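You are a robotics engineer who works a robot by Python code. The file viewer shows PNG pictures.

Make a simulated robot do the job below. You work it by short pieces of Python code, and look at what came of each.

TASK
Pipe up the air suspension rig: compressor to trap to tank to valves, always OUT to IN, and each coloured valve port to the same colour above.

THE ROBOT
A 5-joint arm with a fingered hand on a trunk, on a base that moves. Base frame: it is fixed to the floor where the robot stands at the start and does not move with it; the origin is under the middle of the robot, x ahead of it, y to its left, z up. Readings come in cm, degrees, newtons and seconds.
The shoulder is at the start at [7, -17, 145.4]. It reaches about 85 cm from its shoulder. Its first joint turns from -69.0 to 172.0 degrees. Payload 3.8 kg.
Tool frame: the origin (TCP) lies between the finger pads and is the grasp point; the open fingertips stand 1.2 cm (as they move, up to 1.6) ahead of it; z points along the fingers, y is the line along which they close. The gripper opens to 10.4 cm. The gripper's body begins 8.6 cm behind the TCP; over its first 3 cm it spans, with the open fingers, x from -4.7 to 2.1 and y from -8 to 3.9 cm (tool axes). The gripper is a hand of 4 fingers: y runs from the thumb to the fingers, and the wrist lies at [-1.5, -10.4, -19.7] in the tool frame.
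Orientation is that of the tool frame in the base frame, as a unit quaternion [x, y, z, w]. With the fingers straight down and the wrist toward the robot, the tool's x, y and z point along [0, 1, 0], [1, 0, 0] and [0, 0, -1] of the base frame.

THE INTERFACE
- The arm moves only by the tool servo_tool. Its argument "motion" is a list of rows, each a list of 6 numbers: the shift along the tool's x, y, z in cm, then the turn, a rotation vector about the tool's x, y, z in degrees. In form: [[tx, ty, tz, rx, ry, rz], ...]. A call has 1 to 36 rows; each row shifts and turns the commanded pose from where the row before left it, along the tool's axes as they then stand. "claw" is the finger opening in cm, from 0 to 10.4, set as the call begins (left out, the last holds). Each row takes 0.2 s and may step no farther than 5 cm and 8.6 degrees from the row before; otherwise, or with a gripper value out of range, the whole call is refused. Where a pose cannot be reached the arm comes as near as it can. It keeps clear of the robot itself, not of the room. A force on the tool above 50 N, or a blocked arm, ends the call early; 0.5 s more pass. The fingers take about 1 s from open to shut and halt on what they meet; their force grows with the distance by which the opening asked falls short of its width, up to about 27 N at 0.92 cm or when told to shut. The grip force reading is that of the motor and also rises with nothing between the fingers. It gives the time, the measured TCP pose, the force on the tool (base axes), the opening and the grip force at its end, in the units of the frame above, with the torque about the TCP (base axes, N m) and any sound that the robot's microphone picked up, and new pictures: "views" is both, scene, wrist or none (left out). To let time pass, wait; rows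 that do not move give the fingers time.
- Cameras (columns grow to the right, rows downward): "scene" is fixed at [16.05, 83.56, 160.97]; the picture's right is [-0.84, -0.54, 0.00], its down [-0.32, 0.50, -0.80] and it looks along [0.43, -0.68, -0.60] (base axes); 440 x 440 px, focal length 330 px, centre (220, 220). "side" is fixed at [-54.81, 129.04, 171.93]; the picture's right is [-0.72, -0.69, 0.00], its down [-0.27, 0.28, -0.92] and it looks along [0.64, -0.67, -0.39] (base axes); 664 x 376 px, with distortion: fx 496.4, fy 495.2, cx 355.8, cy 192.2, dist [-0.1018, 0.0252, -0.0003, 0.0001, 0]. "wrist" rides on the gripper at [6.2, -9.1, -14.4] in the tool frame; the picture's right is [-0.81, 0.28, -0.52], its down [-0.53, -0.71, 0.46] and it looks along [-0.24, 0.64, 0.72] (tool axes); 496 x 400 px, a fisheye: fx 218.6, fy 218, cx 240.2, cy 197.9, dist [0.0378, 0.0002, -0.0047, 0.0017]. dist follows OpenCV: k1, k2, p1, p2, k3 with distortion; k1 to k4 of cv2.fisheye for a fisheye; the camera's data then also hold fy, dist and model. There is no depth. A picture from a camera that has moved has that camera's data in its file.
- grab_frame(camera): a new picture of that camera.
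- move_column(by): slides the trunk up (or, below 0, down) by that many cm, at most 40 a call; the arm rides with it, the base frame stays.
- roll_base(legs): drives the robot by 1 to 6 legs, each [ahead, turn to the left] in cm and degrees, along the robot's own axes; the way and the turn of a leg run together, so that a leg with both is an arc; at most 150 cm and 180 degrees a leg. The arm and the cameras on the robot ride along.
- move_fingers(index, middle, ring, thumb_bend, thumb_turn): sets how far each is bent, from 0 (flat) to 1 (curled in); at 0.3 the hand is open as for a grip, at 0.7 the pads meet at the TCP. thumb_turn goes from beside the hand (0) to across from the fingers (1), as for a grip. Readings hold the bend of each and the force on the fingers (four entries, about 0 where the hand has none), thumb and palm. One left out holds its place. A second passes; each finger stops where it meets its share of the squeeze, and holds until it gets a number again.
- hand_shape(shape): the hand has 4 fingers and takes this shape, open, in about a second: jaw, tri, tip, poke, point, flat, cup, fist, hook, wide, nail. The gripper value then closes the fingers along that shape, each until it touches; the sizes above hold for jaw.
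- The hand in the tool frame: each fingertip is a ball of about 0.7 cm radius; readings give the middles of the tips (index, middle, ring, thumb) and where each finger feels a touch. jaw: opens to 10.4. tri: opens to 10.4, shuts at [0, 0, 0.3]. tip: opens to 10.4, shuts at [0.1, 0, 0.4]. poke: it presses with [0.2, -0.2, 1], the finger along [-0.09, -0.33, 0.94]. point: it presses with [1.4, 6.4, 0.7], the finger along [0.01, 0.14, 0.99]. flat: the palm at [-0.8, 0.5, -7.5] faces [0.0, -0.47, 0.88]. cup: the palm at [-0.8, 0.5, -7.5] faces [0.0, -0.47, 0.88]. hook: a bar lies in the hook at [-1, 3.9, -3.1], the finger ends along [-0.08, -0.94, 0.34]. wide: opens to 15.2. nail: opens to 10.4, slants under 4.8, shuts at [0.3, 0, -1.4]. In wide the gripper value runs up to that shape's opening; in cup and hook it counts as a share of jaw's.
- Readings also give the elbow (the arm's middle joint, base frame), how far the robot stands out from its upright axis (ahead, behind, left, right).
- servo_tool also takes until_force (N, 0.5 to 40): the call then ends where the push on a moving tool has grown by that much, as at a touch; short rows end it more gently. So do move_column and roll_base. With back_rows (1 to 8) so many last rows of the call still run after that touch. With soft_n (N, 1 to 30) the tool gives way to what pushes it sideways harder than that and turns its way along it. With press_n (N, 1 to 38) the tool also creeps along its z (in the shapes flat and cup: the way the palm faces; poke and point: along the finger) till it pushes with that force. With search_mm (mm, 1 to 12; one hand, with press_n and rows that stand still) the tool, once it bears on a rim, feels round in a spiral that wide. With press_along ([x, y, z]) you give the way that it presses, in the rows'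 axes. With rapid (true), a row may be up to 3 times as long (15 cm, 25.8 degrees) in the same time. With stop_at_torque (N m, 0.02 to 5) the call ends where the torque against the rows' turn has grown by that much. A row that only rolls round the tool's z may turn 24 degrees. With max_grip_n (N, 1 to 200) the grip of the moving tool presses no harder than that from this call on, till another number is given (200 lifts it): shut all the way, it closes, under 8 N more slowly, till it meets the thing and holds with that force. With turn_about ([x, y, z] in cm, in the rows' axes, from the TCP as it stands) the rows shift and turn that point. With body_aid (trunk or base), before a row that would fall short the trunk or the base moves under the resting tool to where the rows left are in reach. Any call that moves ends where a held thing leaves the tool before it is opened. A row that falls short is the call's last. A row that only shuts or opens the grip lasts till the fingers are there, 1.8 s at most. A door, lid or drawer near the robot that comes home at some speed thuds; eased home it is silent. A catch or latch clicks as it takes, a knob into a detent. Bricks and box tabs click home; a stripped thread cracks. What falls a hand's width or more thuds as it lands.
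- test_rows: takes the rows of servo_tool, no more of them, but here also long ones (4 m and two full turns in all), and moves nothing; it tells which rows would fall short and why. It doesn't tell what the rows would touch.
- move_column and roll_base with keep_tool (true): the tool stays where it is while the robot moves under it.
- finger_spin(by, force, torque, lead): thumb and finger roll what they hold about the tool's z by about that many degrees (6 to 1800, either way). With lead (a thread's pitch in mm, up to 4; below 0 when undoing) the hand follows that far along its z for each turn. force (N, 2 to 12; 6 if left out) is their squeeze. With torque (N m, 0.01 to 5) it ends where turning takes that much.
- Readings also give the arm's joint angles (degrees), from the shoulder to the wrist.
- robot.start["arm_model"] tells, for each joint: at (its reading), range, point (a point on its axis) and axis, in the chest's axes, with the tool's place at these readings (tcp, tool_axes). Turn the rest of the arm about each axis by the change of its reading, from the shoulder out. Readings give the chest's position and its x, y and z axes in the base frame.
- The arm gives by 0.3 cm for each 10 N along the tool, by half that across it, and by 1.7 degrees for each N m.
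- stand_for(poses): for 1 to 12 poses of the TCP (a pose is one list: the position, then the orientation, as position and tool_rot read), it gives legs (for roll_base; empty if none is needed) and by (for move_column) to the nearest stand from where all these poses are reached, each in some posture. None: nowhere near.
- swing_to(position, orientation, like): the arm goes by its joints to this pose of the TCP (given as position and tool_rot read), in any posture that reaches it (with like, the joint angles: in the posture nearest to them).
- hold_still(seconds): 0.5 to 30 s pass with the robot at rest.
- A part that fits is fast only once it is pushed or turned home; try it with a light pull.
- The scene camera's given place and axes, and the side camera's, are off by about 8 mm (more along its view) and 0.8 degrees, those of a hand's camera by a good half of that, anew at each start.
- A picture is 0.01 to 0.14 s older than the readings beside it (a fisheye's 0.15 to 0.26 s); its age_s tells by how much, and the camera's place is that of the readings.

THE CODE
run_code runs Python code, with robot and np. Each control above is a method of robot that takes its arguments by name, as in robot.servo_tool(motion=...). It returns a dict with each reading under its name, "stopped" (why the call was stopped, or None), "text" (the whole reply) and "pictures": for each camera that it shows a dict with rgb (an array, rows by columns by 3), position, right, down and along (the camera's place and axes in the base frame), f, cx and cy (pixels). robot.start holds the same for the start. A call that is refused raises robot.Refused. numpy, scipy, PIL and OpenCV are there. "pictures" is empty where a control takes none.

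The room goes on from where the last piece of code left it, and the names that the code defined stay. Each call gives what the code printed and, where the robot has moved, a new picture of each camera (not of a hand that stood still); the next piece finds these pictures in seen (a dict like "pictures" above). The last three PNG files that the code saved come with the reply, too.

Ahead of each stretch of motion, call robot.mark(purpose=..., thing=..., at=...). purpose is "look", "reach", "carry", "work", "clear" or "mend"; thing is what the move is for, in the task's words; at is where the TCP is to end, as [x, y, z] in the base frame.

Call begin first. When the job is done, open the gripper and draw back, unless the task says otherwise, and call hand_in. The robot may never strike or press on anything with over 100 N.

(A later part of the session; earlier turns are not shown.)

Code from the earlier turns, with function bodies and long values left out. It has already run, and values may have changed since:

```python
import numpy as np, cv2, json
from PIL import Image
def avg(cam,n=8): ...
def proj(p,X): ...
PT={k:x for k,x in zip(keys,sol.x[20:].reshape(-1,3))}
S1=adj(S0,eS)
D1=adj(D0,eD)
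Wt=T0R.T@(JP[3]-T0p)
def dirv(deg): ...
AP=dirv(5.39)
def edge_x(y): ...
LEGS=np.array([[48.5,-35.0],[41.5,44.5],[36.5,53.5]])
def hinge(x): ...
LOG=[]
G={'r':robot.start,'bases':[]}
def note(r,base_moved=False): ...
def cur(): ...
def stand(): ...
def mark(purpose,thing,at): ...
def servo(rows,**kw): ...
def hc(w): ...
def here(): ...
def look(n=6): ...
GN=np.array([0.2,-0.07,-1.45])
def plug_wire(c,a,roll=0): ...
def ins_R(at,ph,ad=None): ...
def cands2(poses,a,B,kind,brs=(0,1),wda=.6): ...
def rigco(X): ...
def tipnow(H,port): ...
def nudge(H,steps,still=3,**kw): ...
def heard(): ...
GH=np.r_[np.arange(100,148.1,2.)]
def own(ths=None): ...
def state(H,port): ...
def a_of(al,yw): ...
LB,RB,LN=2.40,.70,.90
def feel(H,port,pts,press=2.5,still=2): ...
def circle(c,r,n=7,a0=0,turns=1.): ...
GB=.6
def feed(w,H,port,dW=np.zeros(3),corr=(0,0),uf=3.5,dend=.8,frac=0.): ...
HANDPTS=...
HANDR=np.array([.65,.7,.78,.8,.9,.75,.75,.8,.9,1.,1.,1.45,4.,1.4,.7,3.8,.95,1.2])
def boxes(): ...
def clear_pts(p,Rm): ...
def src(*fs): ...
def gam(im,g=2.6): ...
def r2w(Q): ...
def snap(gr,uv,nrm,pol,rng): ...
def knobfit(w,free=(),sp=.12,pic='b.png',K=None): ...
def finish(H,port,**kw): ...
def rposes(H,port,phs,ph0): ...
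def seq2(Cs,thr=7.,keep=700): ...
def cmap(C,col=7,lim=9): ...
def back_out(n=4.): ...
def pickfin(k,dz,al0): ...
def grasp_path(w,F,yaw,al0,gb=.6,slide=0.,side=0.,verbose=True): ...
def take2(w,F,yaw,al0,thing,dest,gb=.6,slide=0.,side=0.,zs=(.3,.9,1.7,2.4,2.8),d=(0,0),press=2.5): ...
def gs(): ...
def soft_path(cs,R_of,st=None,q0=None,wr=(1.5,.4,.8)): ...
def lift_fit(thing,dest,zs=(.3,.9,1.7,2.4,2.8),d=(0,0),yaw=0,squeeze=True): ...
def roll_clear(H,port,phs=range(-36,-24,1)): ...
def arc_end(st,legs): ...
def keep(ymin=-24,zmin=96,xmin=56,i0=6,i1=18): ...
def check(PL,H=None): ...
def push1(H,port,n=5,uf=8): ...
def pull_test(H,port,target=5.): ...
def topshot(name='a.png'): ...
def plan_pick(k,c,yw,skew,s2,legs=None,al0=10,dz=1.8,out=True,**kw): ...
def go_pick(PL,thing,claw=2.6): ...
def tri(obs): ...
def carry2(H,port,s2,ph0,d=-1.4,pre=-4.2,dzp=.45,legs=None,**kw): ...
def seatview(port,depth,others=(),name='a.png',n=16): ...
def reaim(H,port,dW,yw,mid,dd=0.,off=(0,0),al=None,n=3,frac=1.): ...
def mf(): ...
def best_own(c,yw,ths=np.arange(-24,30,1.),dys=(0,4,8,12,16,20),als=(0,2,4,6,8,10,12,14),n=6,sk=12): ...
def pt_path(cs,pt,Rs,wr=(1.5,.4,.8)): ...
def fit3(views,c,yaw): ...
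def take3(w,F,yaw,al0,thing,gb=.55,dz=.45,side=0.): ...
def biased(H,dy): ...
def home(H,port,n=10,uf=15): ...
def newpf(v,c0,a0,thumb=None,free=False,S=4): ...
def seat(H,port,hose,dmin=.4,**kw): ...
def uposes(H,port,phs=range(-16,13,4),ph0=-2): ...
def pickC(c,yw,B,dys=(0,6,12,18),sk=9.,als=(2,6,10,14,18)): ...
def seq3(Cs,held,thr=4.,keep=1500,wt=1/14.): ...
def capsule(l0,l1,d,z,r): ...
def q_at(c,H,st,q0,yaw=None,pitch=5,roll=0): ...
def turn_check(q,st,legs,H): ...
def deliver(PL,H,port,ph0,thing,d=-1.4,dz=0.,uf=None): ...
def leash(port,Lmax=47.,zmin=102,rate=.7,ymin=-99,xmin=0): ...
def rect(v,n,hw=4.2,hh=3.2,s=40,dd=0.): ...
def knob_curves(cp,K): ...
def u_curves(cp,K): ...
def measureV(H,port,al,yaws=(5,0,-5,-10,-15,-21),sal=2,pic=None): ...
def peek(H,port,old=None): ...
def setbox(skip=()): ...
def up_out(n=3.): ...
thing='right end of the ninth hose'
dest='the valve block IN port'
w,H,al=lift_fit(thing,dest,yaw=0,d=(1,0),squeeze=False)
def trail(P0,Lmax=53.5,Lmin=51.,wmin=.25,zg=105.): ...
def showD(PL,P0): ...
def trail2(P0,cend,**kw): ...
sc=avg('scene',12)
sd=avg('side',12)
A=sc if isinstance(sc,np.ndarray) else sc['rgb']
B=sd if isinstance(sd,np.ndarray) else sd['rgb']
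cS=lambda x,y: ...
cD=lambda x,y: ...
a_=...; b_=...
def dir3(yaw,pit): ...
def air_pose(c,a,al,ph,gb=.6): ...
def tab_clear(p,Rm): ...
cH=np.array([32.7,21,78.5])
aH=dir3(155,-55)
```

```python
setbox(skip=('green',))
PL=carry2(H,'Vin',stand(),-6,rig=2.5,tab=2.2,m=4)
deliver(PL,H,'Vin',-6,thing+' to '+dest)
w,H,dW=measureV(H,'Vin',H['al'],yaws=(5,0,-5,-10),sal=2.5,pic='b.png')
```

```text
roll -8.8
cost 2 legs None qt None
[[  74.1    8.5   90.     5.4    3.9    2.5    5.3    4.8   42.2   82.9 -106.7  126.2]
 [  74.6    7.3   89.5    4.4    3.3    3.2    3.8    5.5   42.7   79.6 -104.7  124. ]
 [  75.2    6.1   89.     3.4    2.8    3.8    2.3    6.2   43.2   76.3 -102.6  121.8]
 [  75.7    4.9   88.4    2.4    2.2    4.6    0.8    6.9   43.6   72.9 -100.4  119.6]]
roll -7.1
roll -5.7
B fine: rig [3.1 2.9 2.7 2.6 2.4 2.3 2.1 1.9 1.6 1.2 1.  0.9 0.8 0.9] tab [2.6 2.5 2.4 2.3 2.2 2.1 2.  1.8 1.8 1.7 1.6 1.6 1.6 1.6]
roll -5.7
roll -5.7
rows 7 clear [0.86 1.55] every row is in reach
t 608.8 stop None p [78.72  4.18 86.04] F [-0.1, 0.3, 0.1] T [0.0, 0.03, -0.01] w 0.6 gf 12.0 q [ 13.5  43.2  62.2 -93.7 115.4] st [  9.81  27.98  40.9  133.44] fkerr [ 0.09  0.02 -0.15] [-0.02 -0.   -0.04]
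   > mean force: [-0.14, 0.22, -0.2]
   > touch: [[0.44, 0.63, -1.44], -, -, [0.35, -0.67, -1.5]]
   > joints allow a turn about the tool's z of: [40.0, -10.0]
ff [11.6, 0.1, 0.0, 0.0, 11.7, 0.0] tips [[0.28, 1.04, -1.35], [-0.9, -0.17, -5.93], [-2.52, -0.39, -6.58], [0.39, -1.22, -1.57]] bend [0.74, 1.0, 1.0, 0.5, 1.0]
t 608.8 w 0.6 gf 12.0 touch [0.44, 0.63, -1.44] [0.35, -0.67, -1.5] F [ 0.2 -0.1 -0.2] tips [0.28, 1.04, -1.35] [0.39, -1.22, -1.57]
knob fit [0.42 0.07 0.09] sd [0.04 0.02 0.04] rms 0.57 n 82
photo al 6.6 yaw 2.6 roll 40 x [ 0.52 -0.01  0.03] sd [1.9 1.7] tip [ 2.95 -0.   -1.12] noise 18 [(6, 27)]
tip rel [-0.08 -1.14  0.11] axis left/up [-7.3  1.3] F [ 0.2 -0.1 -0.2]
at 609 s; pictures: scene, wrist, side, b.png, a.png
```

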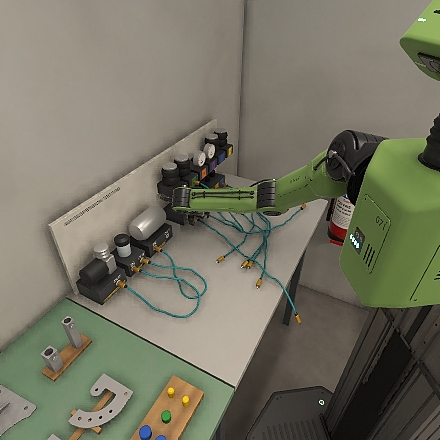

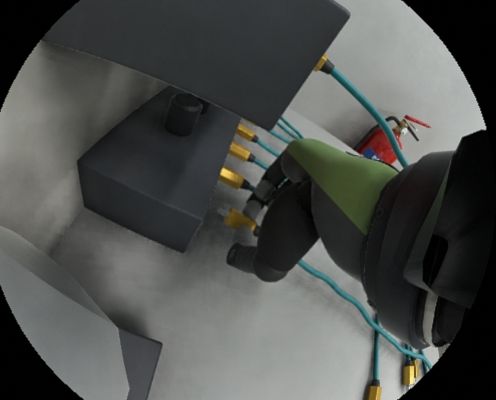

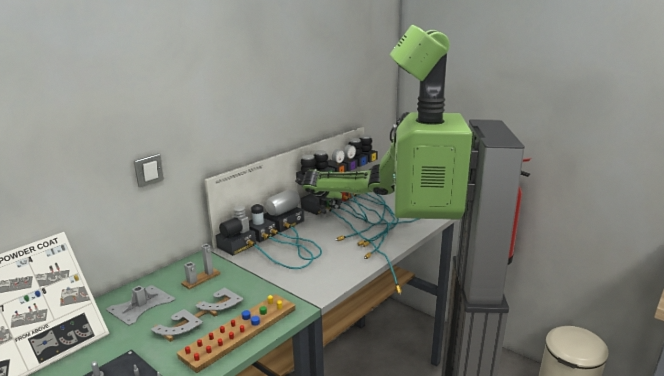

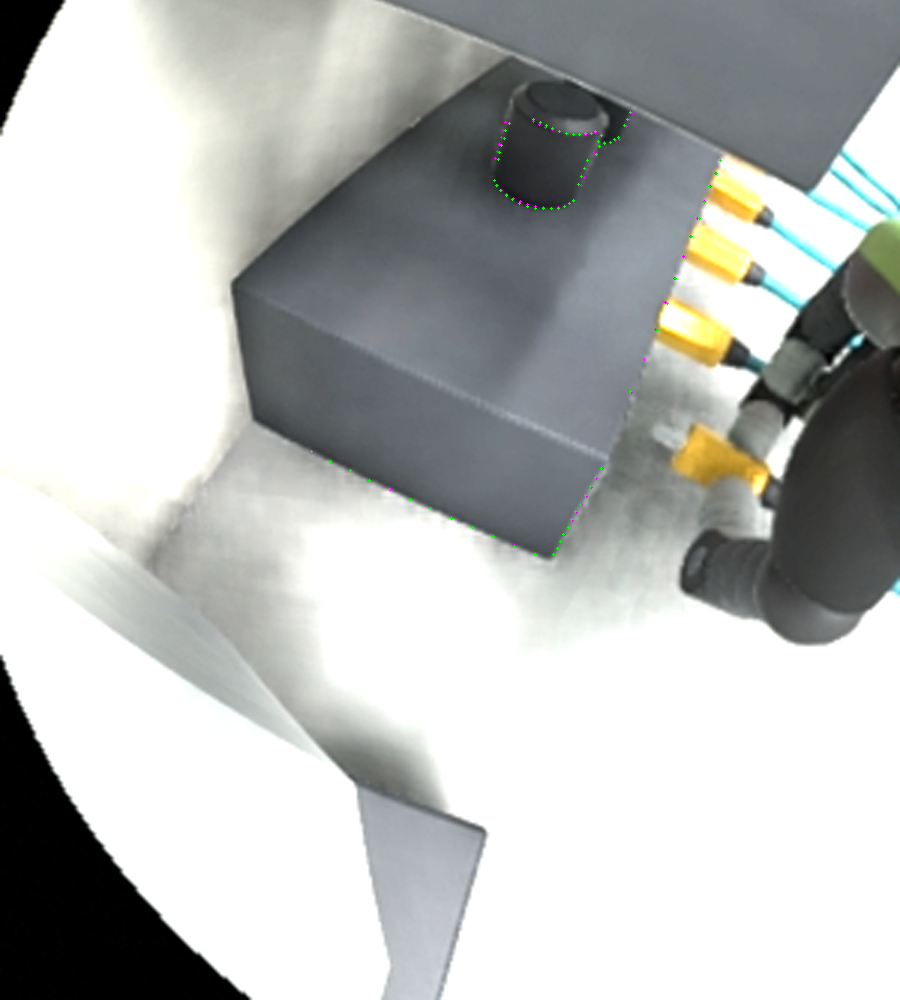

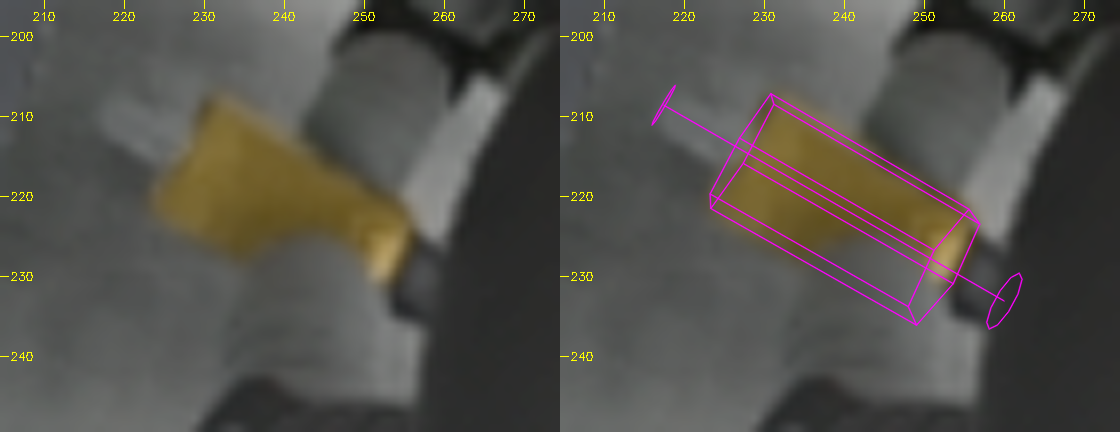

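```python
feed(w,biased(H,-1),'Vin',dW,uf=4,frac=.75,dend=.85,corr=(.14,.16))
w,dW=peek(H,'Vin')
```

```text
clear [0.85 1.51]
t 612.0 None | tip [0.1  0.04 0.08] F lat/in/up [ 0.3 -0.5  0. ] gf 12.0 w 0.64 [] [0.4, 0.51, -1.31] [0.32, -0.82, -1.49]
['a touch in row 8; it went on from row 12'] 11
knob fit [0.49 0.09 0.11] sd [0.04 0.02 0.04] rms 0.57 n 85
tip rel [0.18 0.01 0.11] axis left/up [-2.6  0.2] F [ 0.3 -0.5  0. ]
at 612 s; pictures: scene, wrist, side, a.png
```

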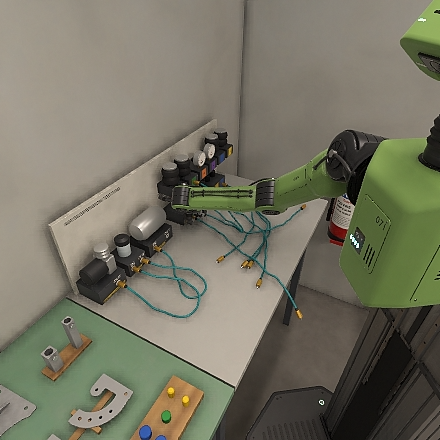

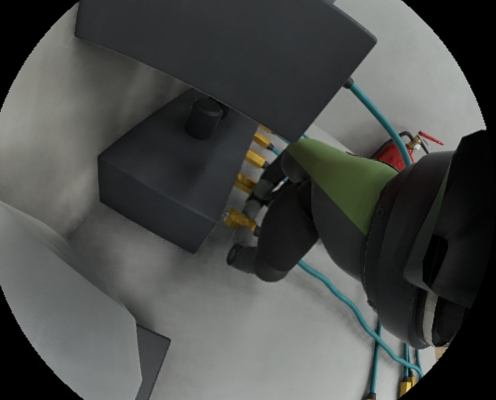

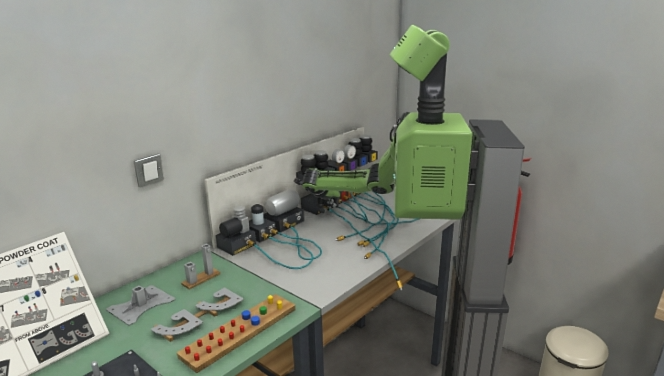

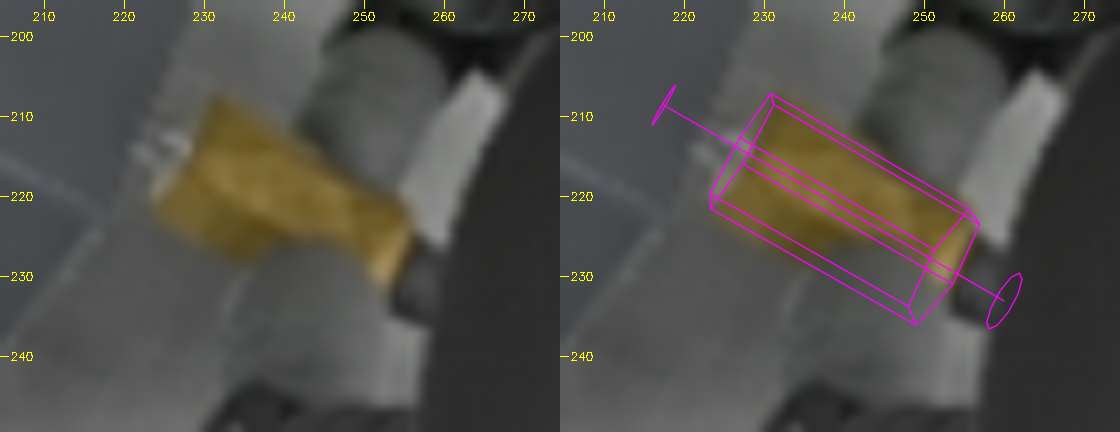

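```python
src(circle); cc=(-.07,-.02)
pts=[(-.08,-.05),(-.17,-.11),(-.22,-.16)]
feel(H,'Vin',pts)
w,dW=peek(H,'Vin')
```

```text
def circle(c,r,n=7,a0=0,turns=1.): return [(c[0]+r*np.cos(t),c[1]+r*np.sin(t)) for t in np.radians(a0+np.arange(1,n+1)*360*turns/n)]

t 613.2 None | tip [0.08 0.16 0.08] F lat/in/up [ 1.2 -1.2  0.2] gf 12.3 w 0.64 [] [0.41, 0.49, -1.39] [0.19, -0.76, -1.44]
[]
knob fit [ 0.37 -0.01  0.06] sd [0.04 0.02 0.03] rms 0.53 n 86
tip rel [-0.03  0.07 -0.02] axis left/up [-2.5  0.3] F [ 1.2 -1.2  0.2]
at 613 s; pictures: scene, wrist, side, a.png
```

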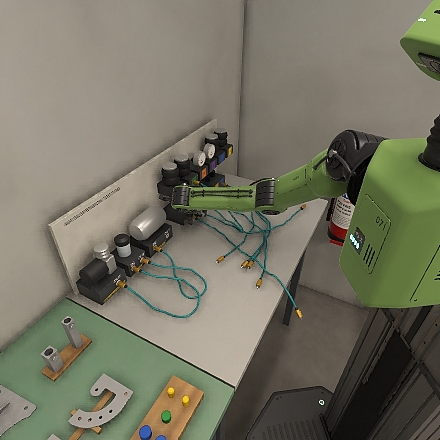

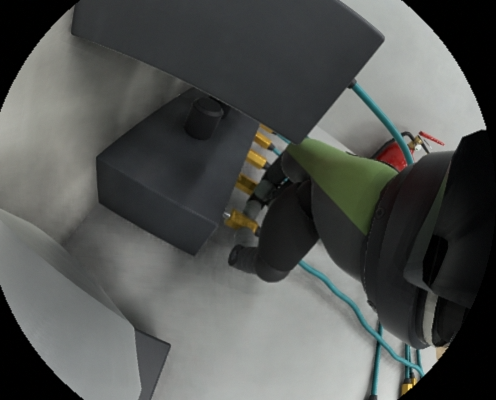

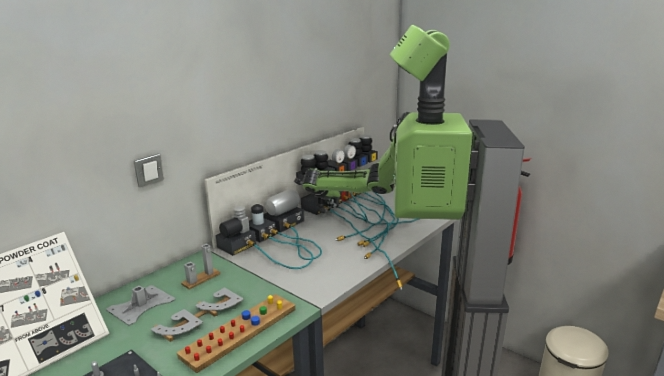

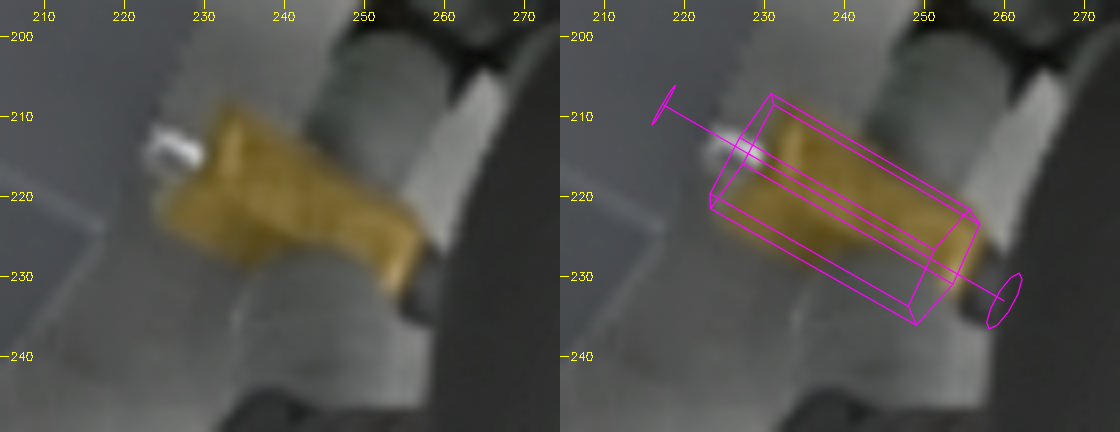

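```python
cc=(.22,.24)
feel(H,'Vin',[(0.02,.16),(.1,.32),(.23,.43),(.37,.39),(.42,.24),(.33,.16),cc])
w,dW=peek(H,'Vin')
```

```text
t 615.7 None | tip [0.18 0.09 0.15] F lat/in/up [ 0.4 -2.4 -0.4] gf 27.0 w 0.61 [] [0.44, 0.53, -1.45] [0.27, -0.8, -1.45]
[]
knob fit [0.41 0.08 0.1 ] sd [0.04 0.02 0.04] rms 0.48 n 83
tip rel [0.17 0.19 0.22] axis left/up [-2.5  0.2] F [ 0.4 -2.4 -0.4]
at 616 s; pictures: scene, wrist, side, a.png
```

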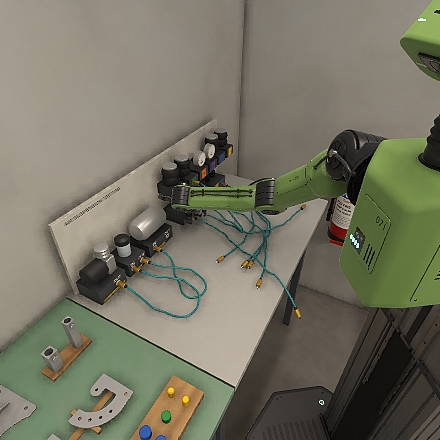

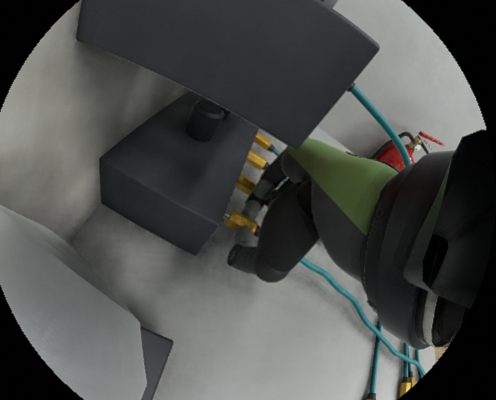

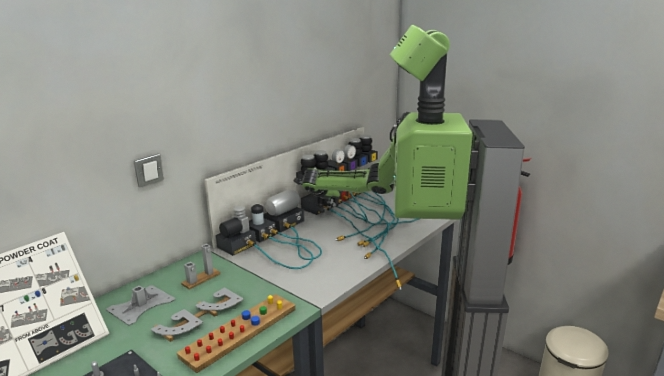

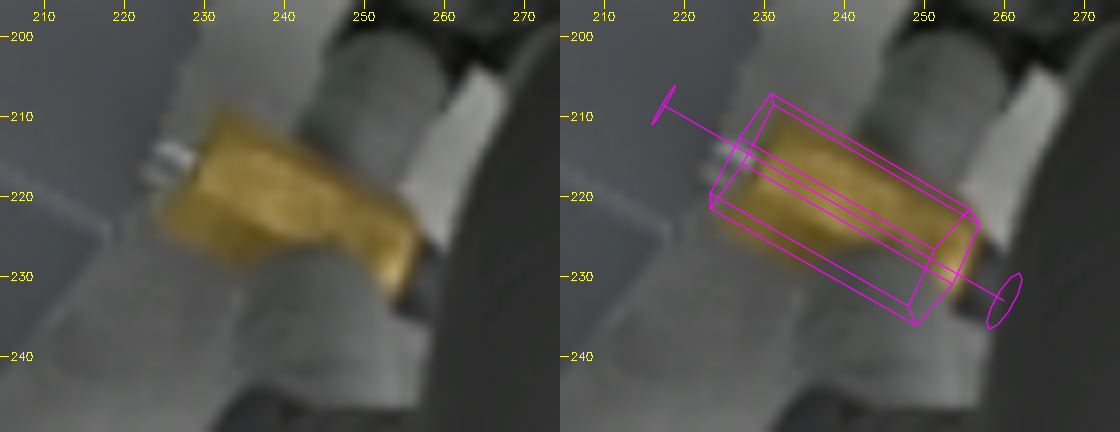

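```python
push1(H,'Vin',n=4,uf=5)
w,dW=peek(H,'Vin')
```

```text
t 617.5 None | tip [0.15 0.43 0.09] F lat/in/up [ 1.  -3.5  0.2] gf 27.6 w 0.59 [] [0.34, 0.49, -1.39] [0.28, -0.68, -1.48]
knob fit [0.32 0.07 0.06] sd [0.04 0.02 0.03] rms 0.51 n 82
tip rel [0.09 0.45 0.11] axis left/up [-2.5 -0.1] F [ 1.  -3.5  0.2]
at 618 s; pictures: scene, wrist, side, a.png
```

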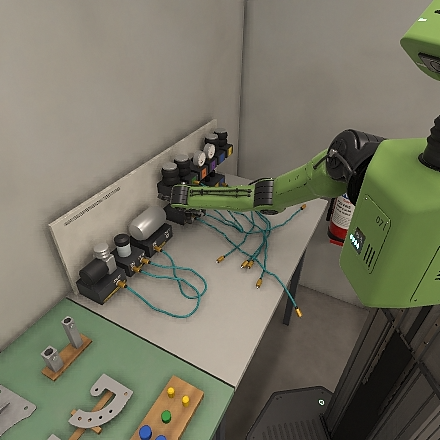

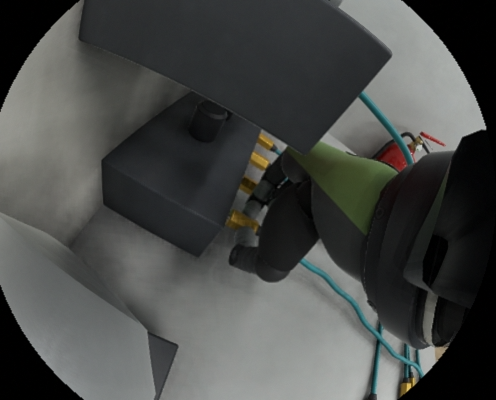

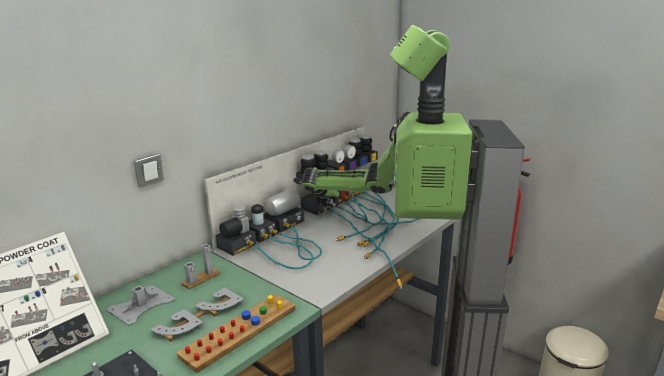

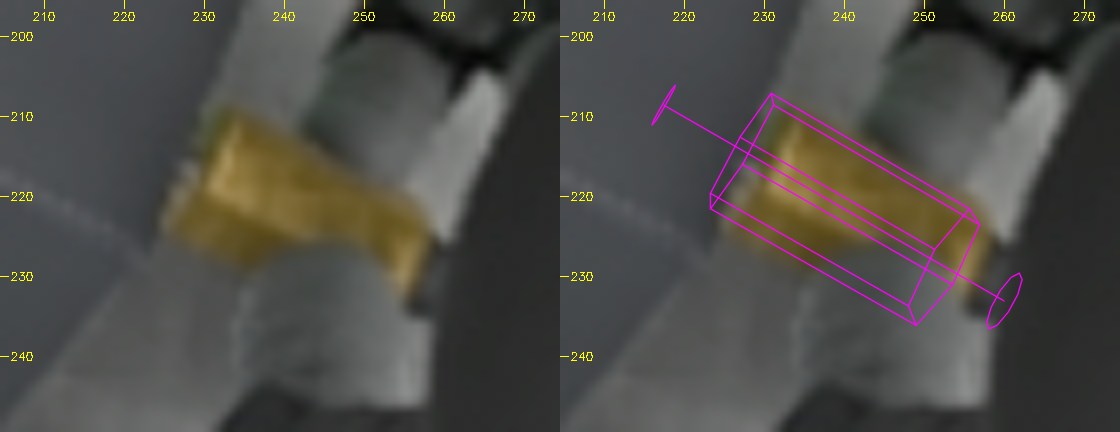

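```python
mark('work','push the plug home into Vin',cur()[0]+1.1*AP)
snap=home(H,'Vin',n=12,uf=15); print(snap)
```

```text
t 620.5 None | tip [-0.04  1.52  0.01] F lat/in/up [  1.5 -16.6   0.8] gf 26.7 w 0.58 [] [0.23, 0.62, -1.4] [0.17, -0.75, -1.58]
False
at 621 s; pictures: scene, wrist, side
```

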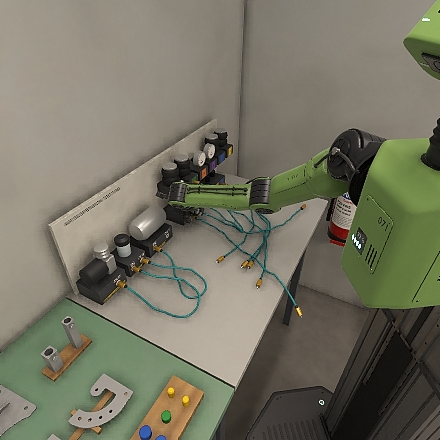

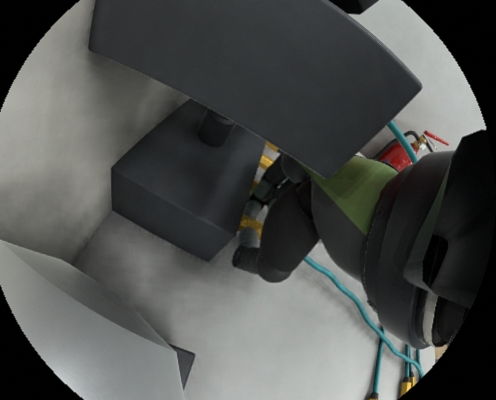

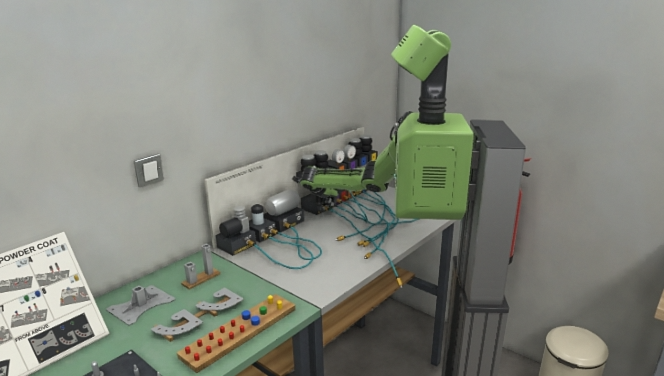

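```python
print(G['r']['text']); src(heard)
print(clear_pts(*here()))
wv,dW=seatview('Vin',.95,others=('Vgreen','Vpurple'))
```

```text
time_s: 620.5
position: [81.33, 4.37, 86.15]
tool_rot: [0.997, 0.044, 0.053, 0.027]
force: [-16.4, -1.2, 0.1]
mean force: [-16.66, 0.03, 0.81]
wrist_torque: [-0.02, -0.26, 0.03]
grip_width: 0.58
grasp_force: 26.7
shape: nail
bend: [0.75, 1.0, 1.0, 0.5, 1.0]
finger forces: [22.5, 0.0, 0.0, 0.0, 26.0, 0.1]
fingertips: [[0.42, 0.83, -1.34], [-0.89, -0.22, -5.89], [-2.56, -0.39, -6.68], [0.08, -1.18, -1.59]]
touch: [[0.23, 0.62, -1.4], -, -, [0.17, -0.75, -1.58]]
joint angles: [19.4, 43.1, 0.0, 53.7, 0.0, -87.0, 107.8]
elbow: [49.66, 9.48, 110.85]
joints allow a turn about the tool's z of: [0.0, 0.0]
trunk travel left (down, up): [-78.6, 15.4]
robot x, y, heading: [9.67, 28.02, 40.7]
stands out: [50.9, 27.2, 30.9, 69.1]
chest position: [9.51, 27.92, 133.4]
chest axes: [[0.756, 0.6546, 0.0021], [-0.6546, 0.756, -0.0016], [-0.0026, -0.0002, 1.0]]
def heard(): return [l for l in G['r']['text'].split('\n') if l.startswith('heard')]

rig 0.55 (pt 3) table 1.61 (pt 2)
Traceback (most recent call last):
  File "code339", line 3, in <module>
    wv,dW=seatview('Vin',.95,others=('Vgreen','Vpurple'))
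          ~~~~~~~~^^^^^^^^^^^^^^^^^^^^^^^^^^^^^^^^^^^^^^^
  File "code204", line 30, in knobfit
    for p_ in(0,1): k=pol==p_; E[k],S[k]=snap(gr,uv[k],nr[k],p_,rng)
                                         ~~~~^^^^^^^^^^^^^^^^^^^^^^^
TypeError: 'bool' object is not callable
at 621 s; pictures: none, as the robot has not moved
```

```python
import linecache,re,ast
def restore(name):
    hits=[]
    for k,v in linecache.cache.items():
        if k.startswith('code') and len(v)>2:
            t=''.join(v[2])
            try: tree=ast.parse(t)
            except Exception: continue
            for n in tree.body:
                if isinstance(n,ast.FunctionDef) and n.name==name: hits.append((int(re.sub(r'\D','',k)),ast.get_source_segment(t,n)))
    hits.sort(); print([h[0] for h in hits]); print(hits[-1][1]); return hits[-1][1]
exec(restore('snap'),globals())
wv,dW=seatview('Vin',.95,others=('Vgreen','Vpurple'))
```

```text
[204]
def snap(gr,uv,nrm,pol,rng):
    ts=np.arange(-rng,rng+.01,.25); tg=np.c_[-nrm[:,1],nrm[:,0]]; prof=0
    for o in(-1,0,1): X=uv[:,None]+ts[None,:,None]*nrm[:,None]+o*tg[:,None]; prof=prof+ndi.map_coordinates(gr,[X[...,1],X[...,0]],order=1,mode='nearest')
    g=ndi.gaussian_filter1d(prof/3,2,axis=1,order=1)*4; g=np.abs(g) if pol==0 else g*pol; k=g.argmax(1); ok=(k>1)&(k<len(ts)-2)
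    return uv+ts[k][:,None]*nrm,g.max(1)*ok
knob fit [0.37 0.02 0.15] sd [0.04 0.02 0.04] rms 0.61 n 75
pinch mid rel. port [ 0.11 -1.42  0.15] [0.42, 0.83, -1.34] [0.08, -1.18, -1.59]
at 621 s; pictures: a.png
```

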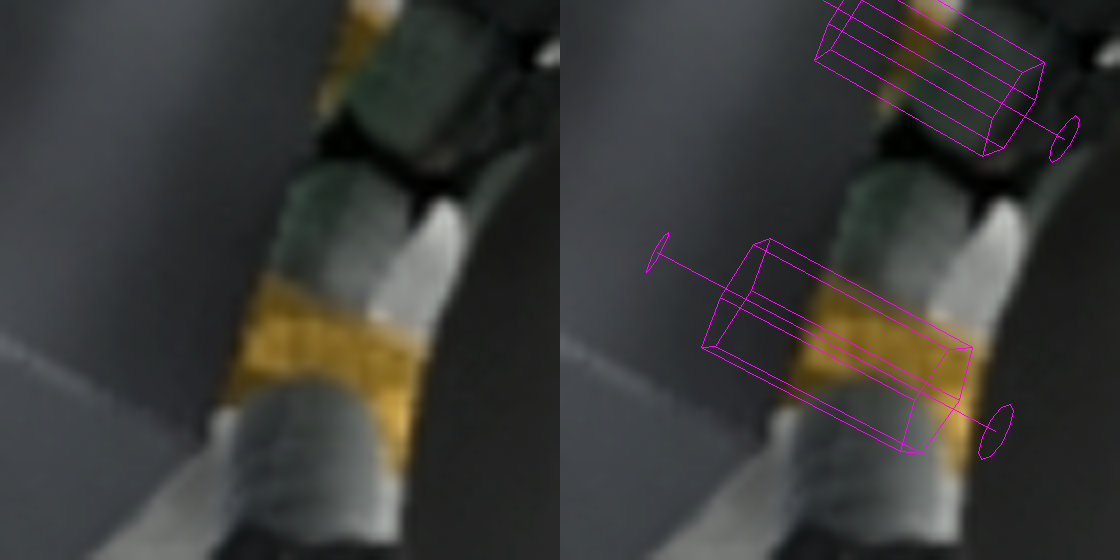

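```python
mark('work','push the plug home into Vin',cur()[0]+.4*AP)
got=home(H,'Vin',n=4,uf=8); print(got,heard())
```

```text
t 621.9 None | tip [ 0.14  2.15 -0.04] F lat/in/up [  3.6 -14.1  -0.3] gf 26.7 w 0.58 [] [0.4, 0.42, -1.32] [0.51, -0.81, -1.45]
False []
at 622 s; pictures: scene, wrist, side
```

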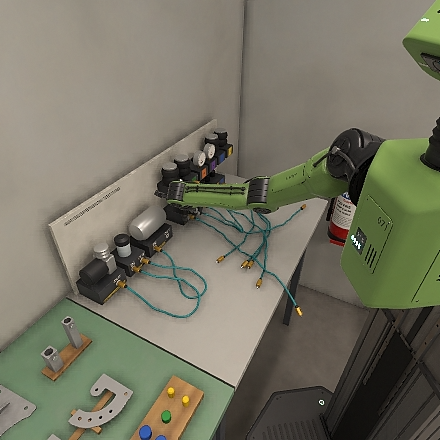

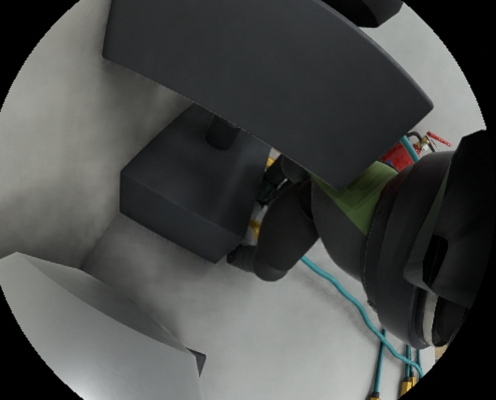

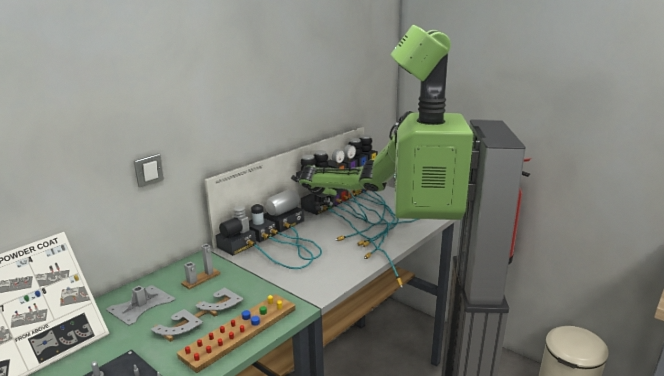

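```python
print(G['r']['text']); print(clear_pts(*here())); print(LB,LN)
wv=look(16); cam=hc(wv)
box=(215,160,315,270); a_=cv2.resize(gam(wv['rgb'][box[1]:box[3],box[0]:box[2]],1.9),None,fx=6,fy=6,interpolation=cv2.INTER_CUBIC); b_=a_.copy()
for sg in plug_wire(PT['Vin']-AP*(LB/2)-dW,AP,0):
    uv=(proj(cam,np.array(sg))-box[:2]+.5)*6-.5; cv2.polylines(b_,[np.round(uv).astype(np.int32)],False,(255,0,255),1)
Image.fromarray(np.hstack([a_,b_])).save('a.png')
sc=avg('scene',16); sd=avg('side',16)
a_=cv2.resize(gam(sc['rgb'][195:240,165:225],1.5),None,fx=10,fy=10,interpolation=cv2.INTER_CUBIC); b_=cv2.resize(gam(sd['rgb'][185:230,300:360],1.5),None,fx=10,fy=10,interpolation=cv2.INTER_CUBIC)
Image.fromarray(np.hstack([a_,b_]).astype(np.uint8)).save('b.png')
```

```text
time_s: 621.9
position: [81.98, 4.63, 86.06]
tool_rot: [0.997, 0.047, 0.053, 0.02]
force: [-14.7, 2.3, -0.6]
mean force: [-14.37, 2.37, -0.34]
wrist_torque: [-0.06, -0.21, 0.05]
grip_width: 0.58
grasp_force: 26.7
shape: nail
bend: [0.75, 1.0, 1.0, 0.5, 1.0]
finger forces: [21.7, 0.0, 0.1, 0.0, 28.0, 0.0]
fingertips: [[0.34, 0.83, -1.45], [-0.89, -0.22, -5.89], [-2.56, -0.39, -6.68], [0.39, -1.2, -1.63]]
touch: [[0.4, 0.42, -1.32], -, -, [0.51, -0.81, -1.45]]
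joint angles: [21.0, 43.0, 0.0, 51.8, 0.0, -85.9, 106.8]
elbow: [50.34, 10.18, 111.07]
joints allow a turn about the tool's z of: [0.0, 0.0]
trunk travel left (down, up): [-78.6, 15.4]
robot x, y, heading: [9.67, 28.01, 40.7]
stands out: [51.4, 27.2, 30.9, 69.3]
chest position: [9.65, 28.08, 133.29]
chest axes: [[0.756, 0.6545, 0.0015], [-0.6545, 0.756, -0.0015], [-0.0021, 0.0002, 1.0]]
rig -0.09 (pt 3) table 1.60 (pt 2)
2.4 0.9
at 622 s; pictures: a.png, b.png
```

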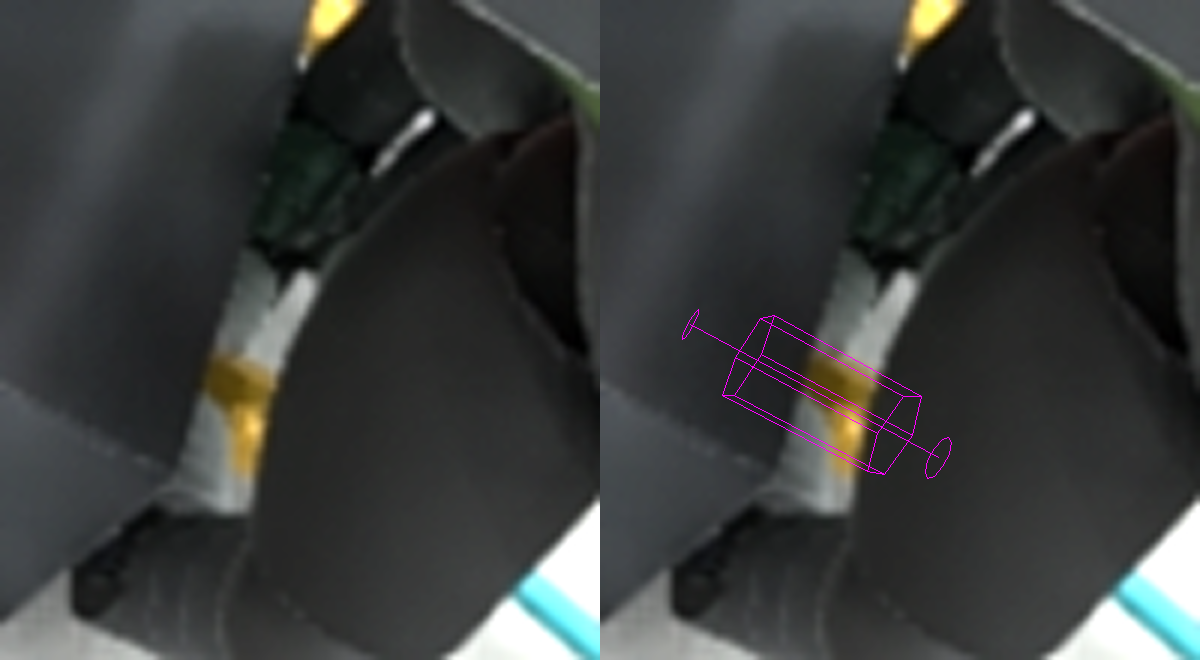

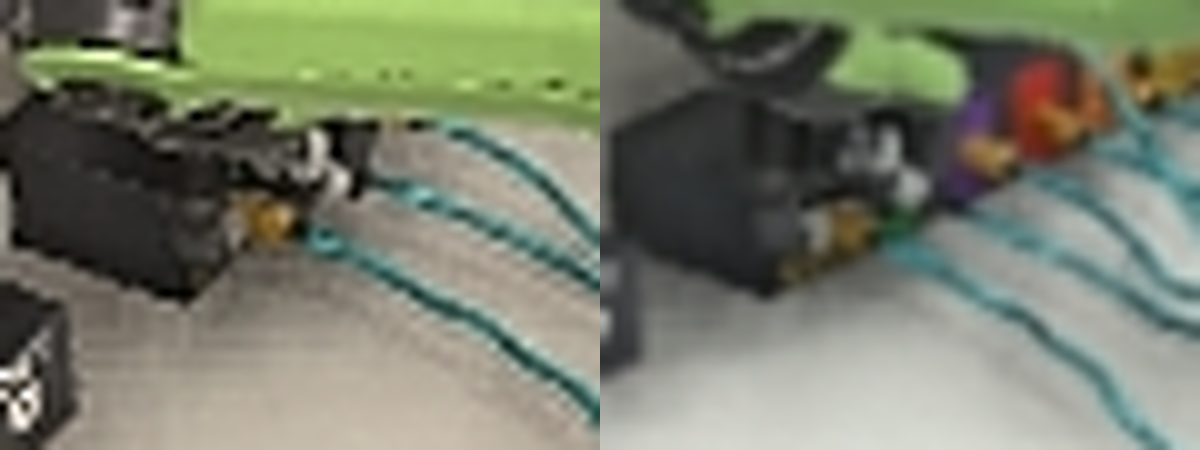

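```python
def over(img,cam,box,s,plugs,g=1.6):
    a_=cv2.resize(gam(img['rgb'][box[1]:box[3],box[0]:box[2]],g),None,fx=s,fy=s,interpolation=cv2.INTER_CUBIC).astype(np.uint8); b_=a_.copy()
    for c_,a3 in plugs:
        for sg in plug_wire(c_,a3,0):
            uv=(proj(cam,np.array(sg))-box[:2]+.5)*s-.5; cv2.polylines(b_,[np.round(uv).astype(np.int32)],False,(255,0,255),1)
    return np.hstack([a_,b_])
pl=[(PT[n]-AP*LB/2,AP) for n in('Vin','Vpurple','Vred','Kin')]
sc=avg('scene',30); sd=avg('side',30)
Image.fromarray(over(sc,S1,(180,203,210,228),20,pl)).save('a.png'); Image.fromarray(over(sd,D1,(315,190,352,217),16,pl)).save('b.png')
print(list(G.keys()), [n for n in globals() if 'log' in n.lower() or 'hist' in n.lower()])
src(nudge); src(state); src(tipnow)
```

```text
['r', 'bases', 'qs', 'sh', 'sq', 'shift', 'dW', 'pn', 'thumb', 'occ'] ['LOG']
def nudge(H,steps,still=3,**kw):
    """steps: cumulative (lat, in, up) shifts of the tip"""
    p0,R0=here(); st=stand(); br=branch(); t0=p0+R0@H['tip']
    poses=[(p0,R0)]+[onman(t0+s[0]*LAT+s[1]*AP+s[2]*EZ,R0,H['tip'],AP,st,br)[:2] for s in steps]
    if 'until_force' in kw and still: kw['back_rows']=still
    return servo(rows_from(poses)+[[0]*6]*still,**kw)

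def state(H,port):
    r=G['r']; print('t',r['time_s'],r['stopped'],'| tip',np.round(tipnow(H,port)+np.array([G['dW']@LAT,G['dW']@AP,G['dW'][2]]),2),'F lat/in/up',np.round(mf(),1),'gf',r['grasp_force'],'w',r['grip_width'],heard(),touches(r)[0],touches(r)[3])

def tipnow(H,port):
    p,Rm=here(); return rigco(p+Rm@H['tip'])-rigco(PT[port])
at 622 s; pictures: a.png, b.png
```

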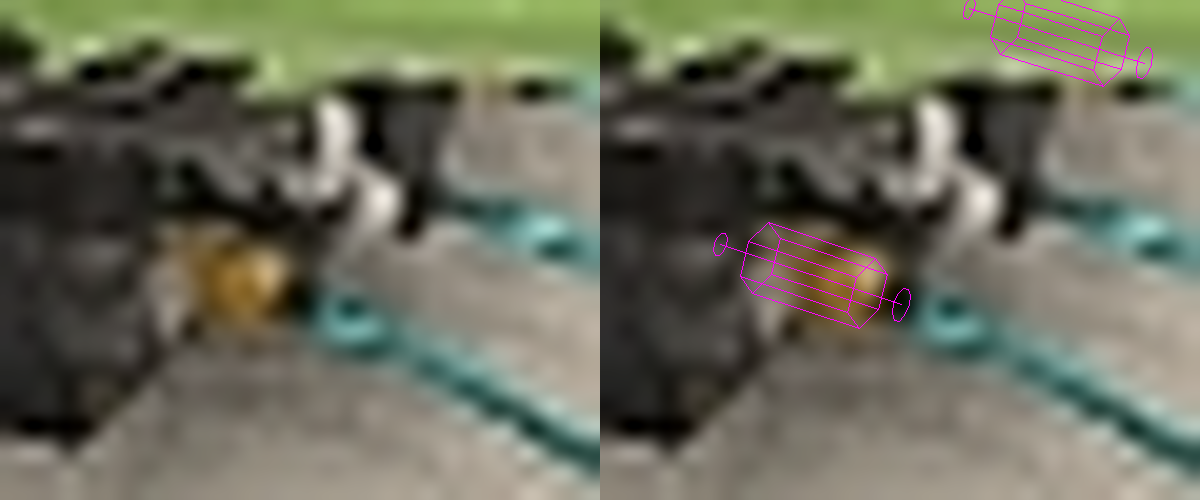

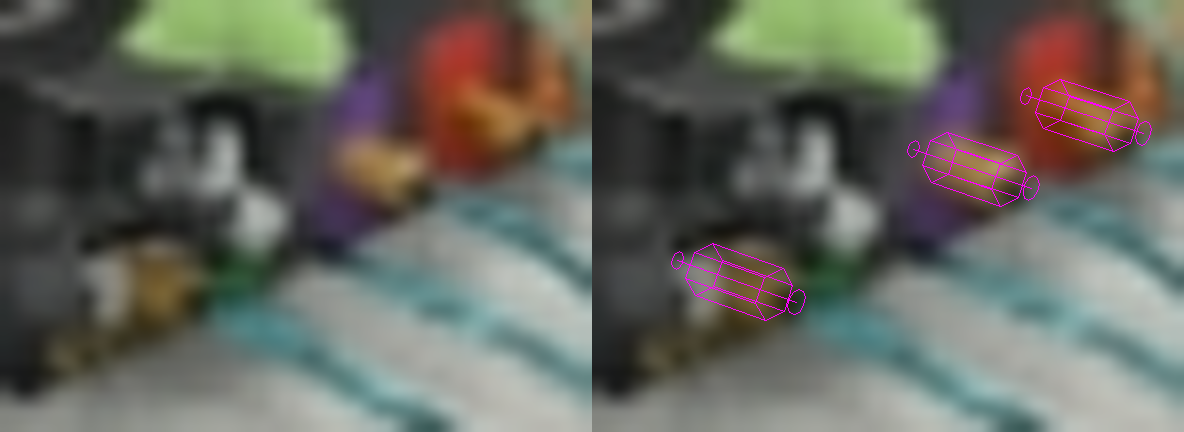

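```python
print(type(LOG),len(LOG)); print(LOG[-1] if not isinstance(LOG[-1],dict) else list(LOG[-1].keys()))
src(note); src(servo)
def txt(e): 
    if isinstance(e,dict): return e.get('text','')
    if isinstance(e,(tuple,list)): return ' '.join(txt(x) for x in e)
    return e if isinstance(e,str) else ''
for i,e in enumerate(LOG):
    t=txt(e)
    if 'heard' in t: print(i,[l for l in t.split('\n') if l.startswith(('time','heard','mean force','force'))])
```

```text
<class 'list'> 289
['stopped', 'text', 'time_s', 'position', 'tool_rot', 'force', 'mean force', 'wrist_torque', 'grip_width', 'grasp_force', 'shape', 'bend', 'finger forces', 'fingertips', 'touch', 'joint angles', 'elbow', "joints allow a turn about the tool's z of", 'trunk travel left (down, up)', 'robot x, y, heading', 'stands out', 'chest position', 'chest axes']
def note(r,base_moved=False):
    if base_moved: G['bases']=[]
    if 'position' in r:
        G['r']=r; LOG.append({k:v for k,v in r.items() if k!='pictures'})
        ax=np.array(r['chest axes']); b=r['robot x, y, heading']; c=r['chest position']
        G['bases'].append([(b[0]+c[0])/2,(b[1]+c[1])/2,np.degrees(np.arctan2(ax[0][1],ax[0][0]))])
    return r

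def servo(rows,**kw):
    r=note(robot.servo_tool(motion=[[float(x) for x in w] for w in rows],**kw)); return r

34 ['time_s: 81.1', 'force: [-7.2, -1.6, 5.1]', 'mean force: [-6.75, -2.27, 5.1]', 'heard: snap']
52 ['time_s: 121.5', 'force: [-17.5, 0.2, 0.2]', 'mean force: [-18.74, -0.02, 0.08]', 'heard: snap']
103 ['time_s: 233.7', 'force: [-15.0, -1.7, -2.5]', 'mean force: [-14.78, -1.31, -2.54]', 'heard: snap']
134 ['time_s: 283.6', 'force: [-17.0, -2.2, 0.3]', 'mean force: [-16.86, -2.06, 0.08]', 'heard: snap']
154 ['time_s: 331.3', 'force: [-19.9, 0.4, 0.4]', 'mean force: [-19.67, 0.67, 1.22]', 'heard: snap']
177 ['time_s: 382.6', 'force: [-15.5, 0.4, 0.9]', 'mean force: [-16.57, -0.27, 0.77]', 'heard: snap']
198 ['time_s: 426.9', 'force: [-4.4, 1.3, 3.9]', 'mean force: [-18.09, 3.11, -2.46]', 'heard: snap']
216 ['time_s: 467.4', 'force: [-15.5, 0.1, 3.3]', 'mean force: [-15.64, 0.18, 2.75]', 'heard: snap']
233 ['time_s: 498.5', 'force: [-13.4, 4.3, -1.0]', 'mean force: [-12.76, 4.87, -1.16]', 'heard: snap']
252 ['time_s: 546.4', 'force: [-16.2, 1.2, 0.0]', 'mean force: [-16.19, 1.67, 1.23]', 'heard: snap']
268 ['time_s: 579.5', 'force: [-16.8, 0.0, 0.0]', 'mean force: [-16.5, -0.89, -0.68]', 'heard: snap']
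at 622 s; pictures: none, as the robot has not moved
```

```python
mark('mend','plug in Vin: take a new hold farther back',cur()[0]-1.7*AP)
Hp=dict(H,tip=GN)
nudge(Hp,[(.08,-.25,0),(.15,-.5,0),(.17,-.62,0)],still=2); print(np.round(mf(),1)); gs()
f=mf()
if abs(f[1])<4:
    nudge(Hp,[(0,0,0),(0,0,0),(-.03,-.3,0),(-.08,-.7,0),(-.1,-.95,0)],still=2,claw=1.4); print(np.round(mf(),1)); gs()
wv,dW=seatview('Vin',.9,others=('Vgreen','Vpurple'))
p,Rm=here(); print('GN rel',rigco(p+Rm@GN+dW)-rigco(PT['Vin']))
```

```text
[-0.1 -2.2 -0.3]
t 623.1 w 0.58 gf 27.0 touch [0.41, 0.6, -1.41] [0.66, -0.77, -1.5] F [-0.1 -2.2 -0.3] tips [0.34, 0.83, -1.45] [0.5, -1.05, -1.58]
[1.4 0.6 0.3]
t 625.3 w 1.29 gf 0.1 touch None [0.56, -0.79, -1.37] F [1.4 0.6 0.3] tips [0.29, 1.24, -1.4] [0.48, -1.48, -1.47]
knob fit [0.36 0.16 0.14] sd [0.04 0.02 0.04] rms 0.53 n 80
pinch mid rel. port [ 0.28 -1.85  0.19] [0.29, 1.24, -1.4] [0.48, -1.48, -1.47]
GN rel [ 0.27 -1.91  0.15]
at 625 s; pictures: scene, wrist, side, a.png
```

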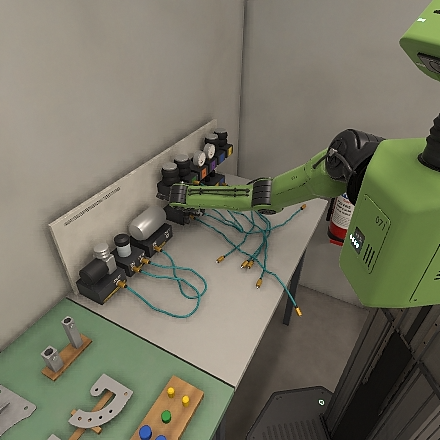

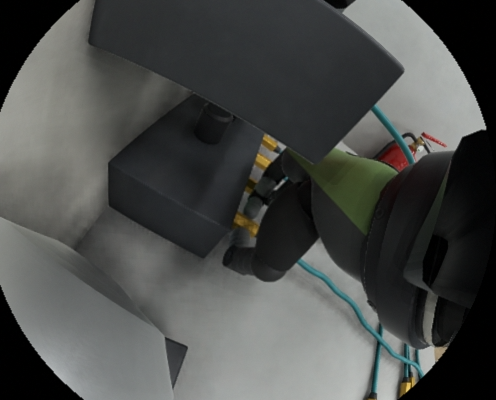

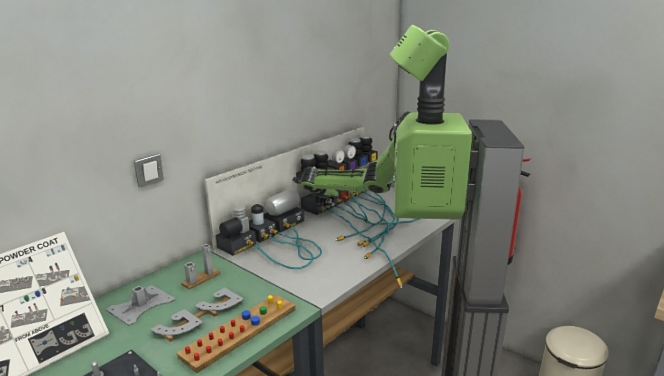

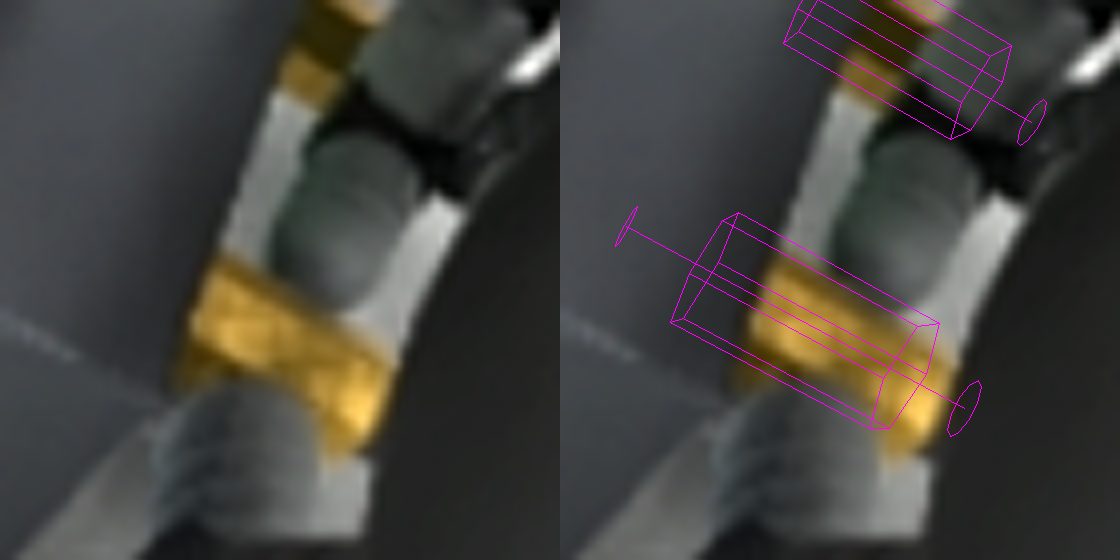

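```python
nudge(Hp,[(.08,-.1,-.1),(.13,-.2,-.18)],still=1); print(np.round(mf(),1))
servo([[0]*6]*3,claw=0,max_grip_n=200); gs()
wv,dW=seatview('Vin',.6,others=('Vgreen','Vpurple'))
p,Rm=here(); print('GN rel',rigco(p+Rm@GN+dW)-rigco(PT['Vin']))
```

```text
[1.4 0.6 0.3]
t 627.1 w 0.91 gf 26.9 touch [0.39, 0.72, -1.47] [0.34, -0.58, -1.62] F [0.9 0.3 0.3] tips [0.4, 1.08, -1.5] [0.31, -1.12, -1.71]
knob fit [0.35 0.08 0.08] sd [0.04 0.02 0.03] rms 0.55 n 84
pinch mid rel. port [ 0.22 -1.91  0.04] [0.4, 1.08, -1.5] [0.31, -1.12, -1.71]
GN rel [ 0.35 -2.14 -0.08]
at 627 s; pictures: scene, wrist, side, a.png
```

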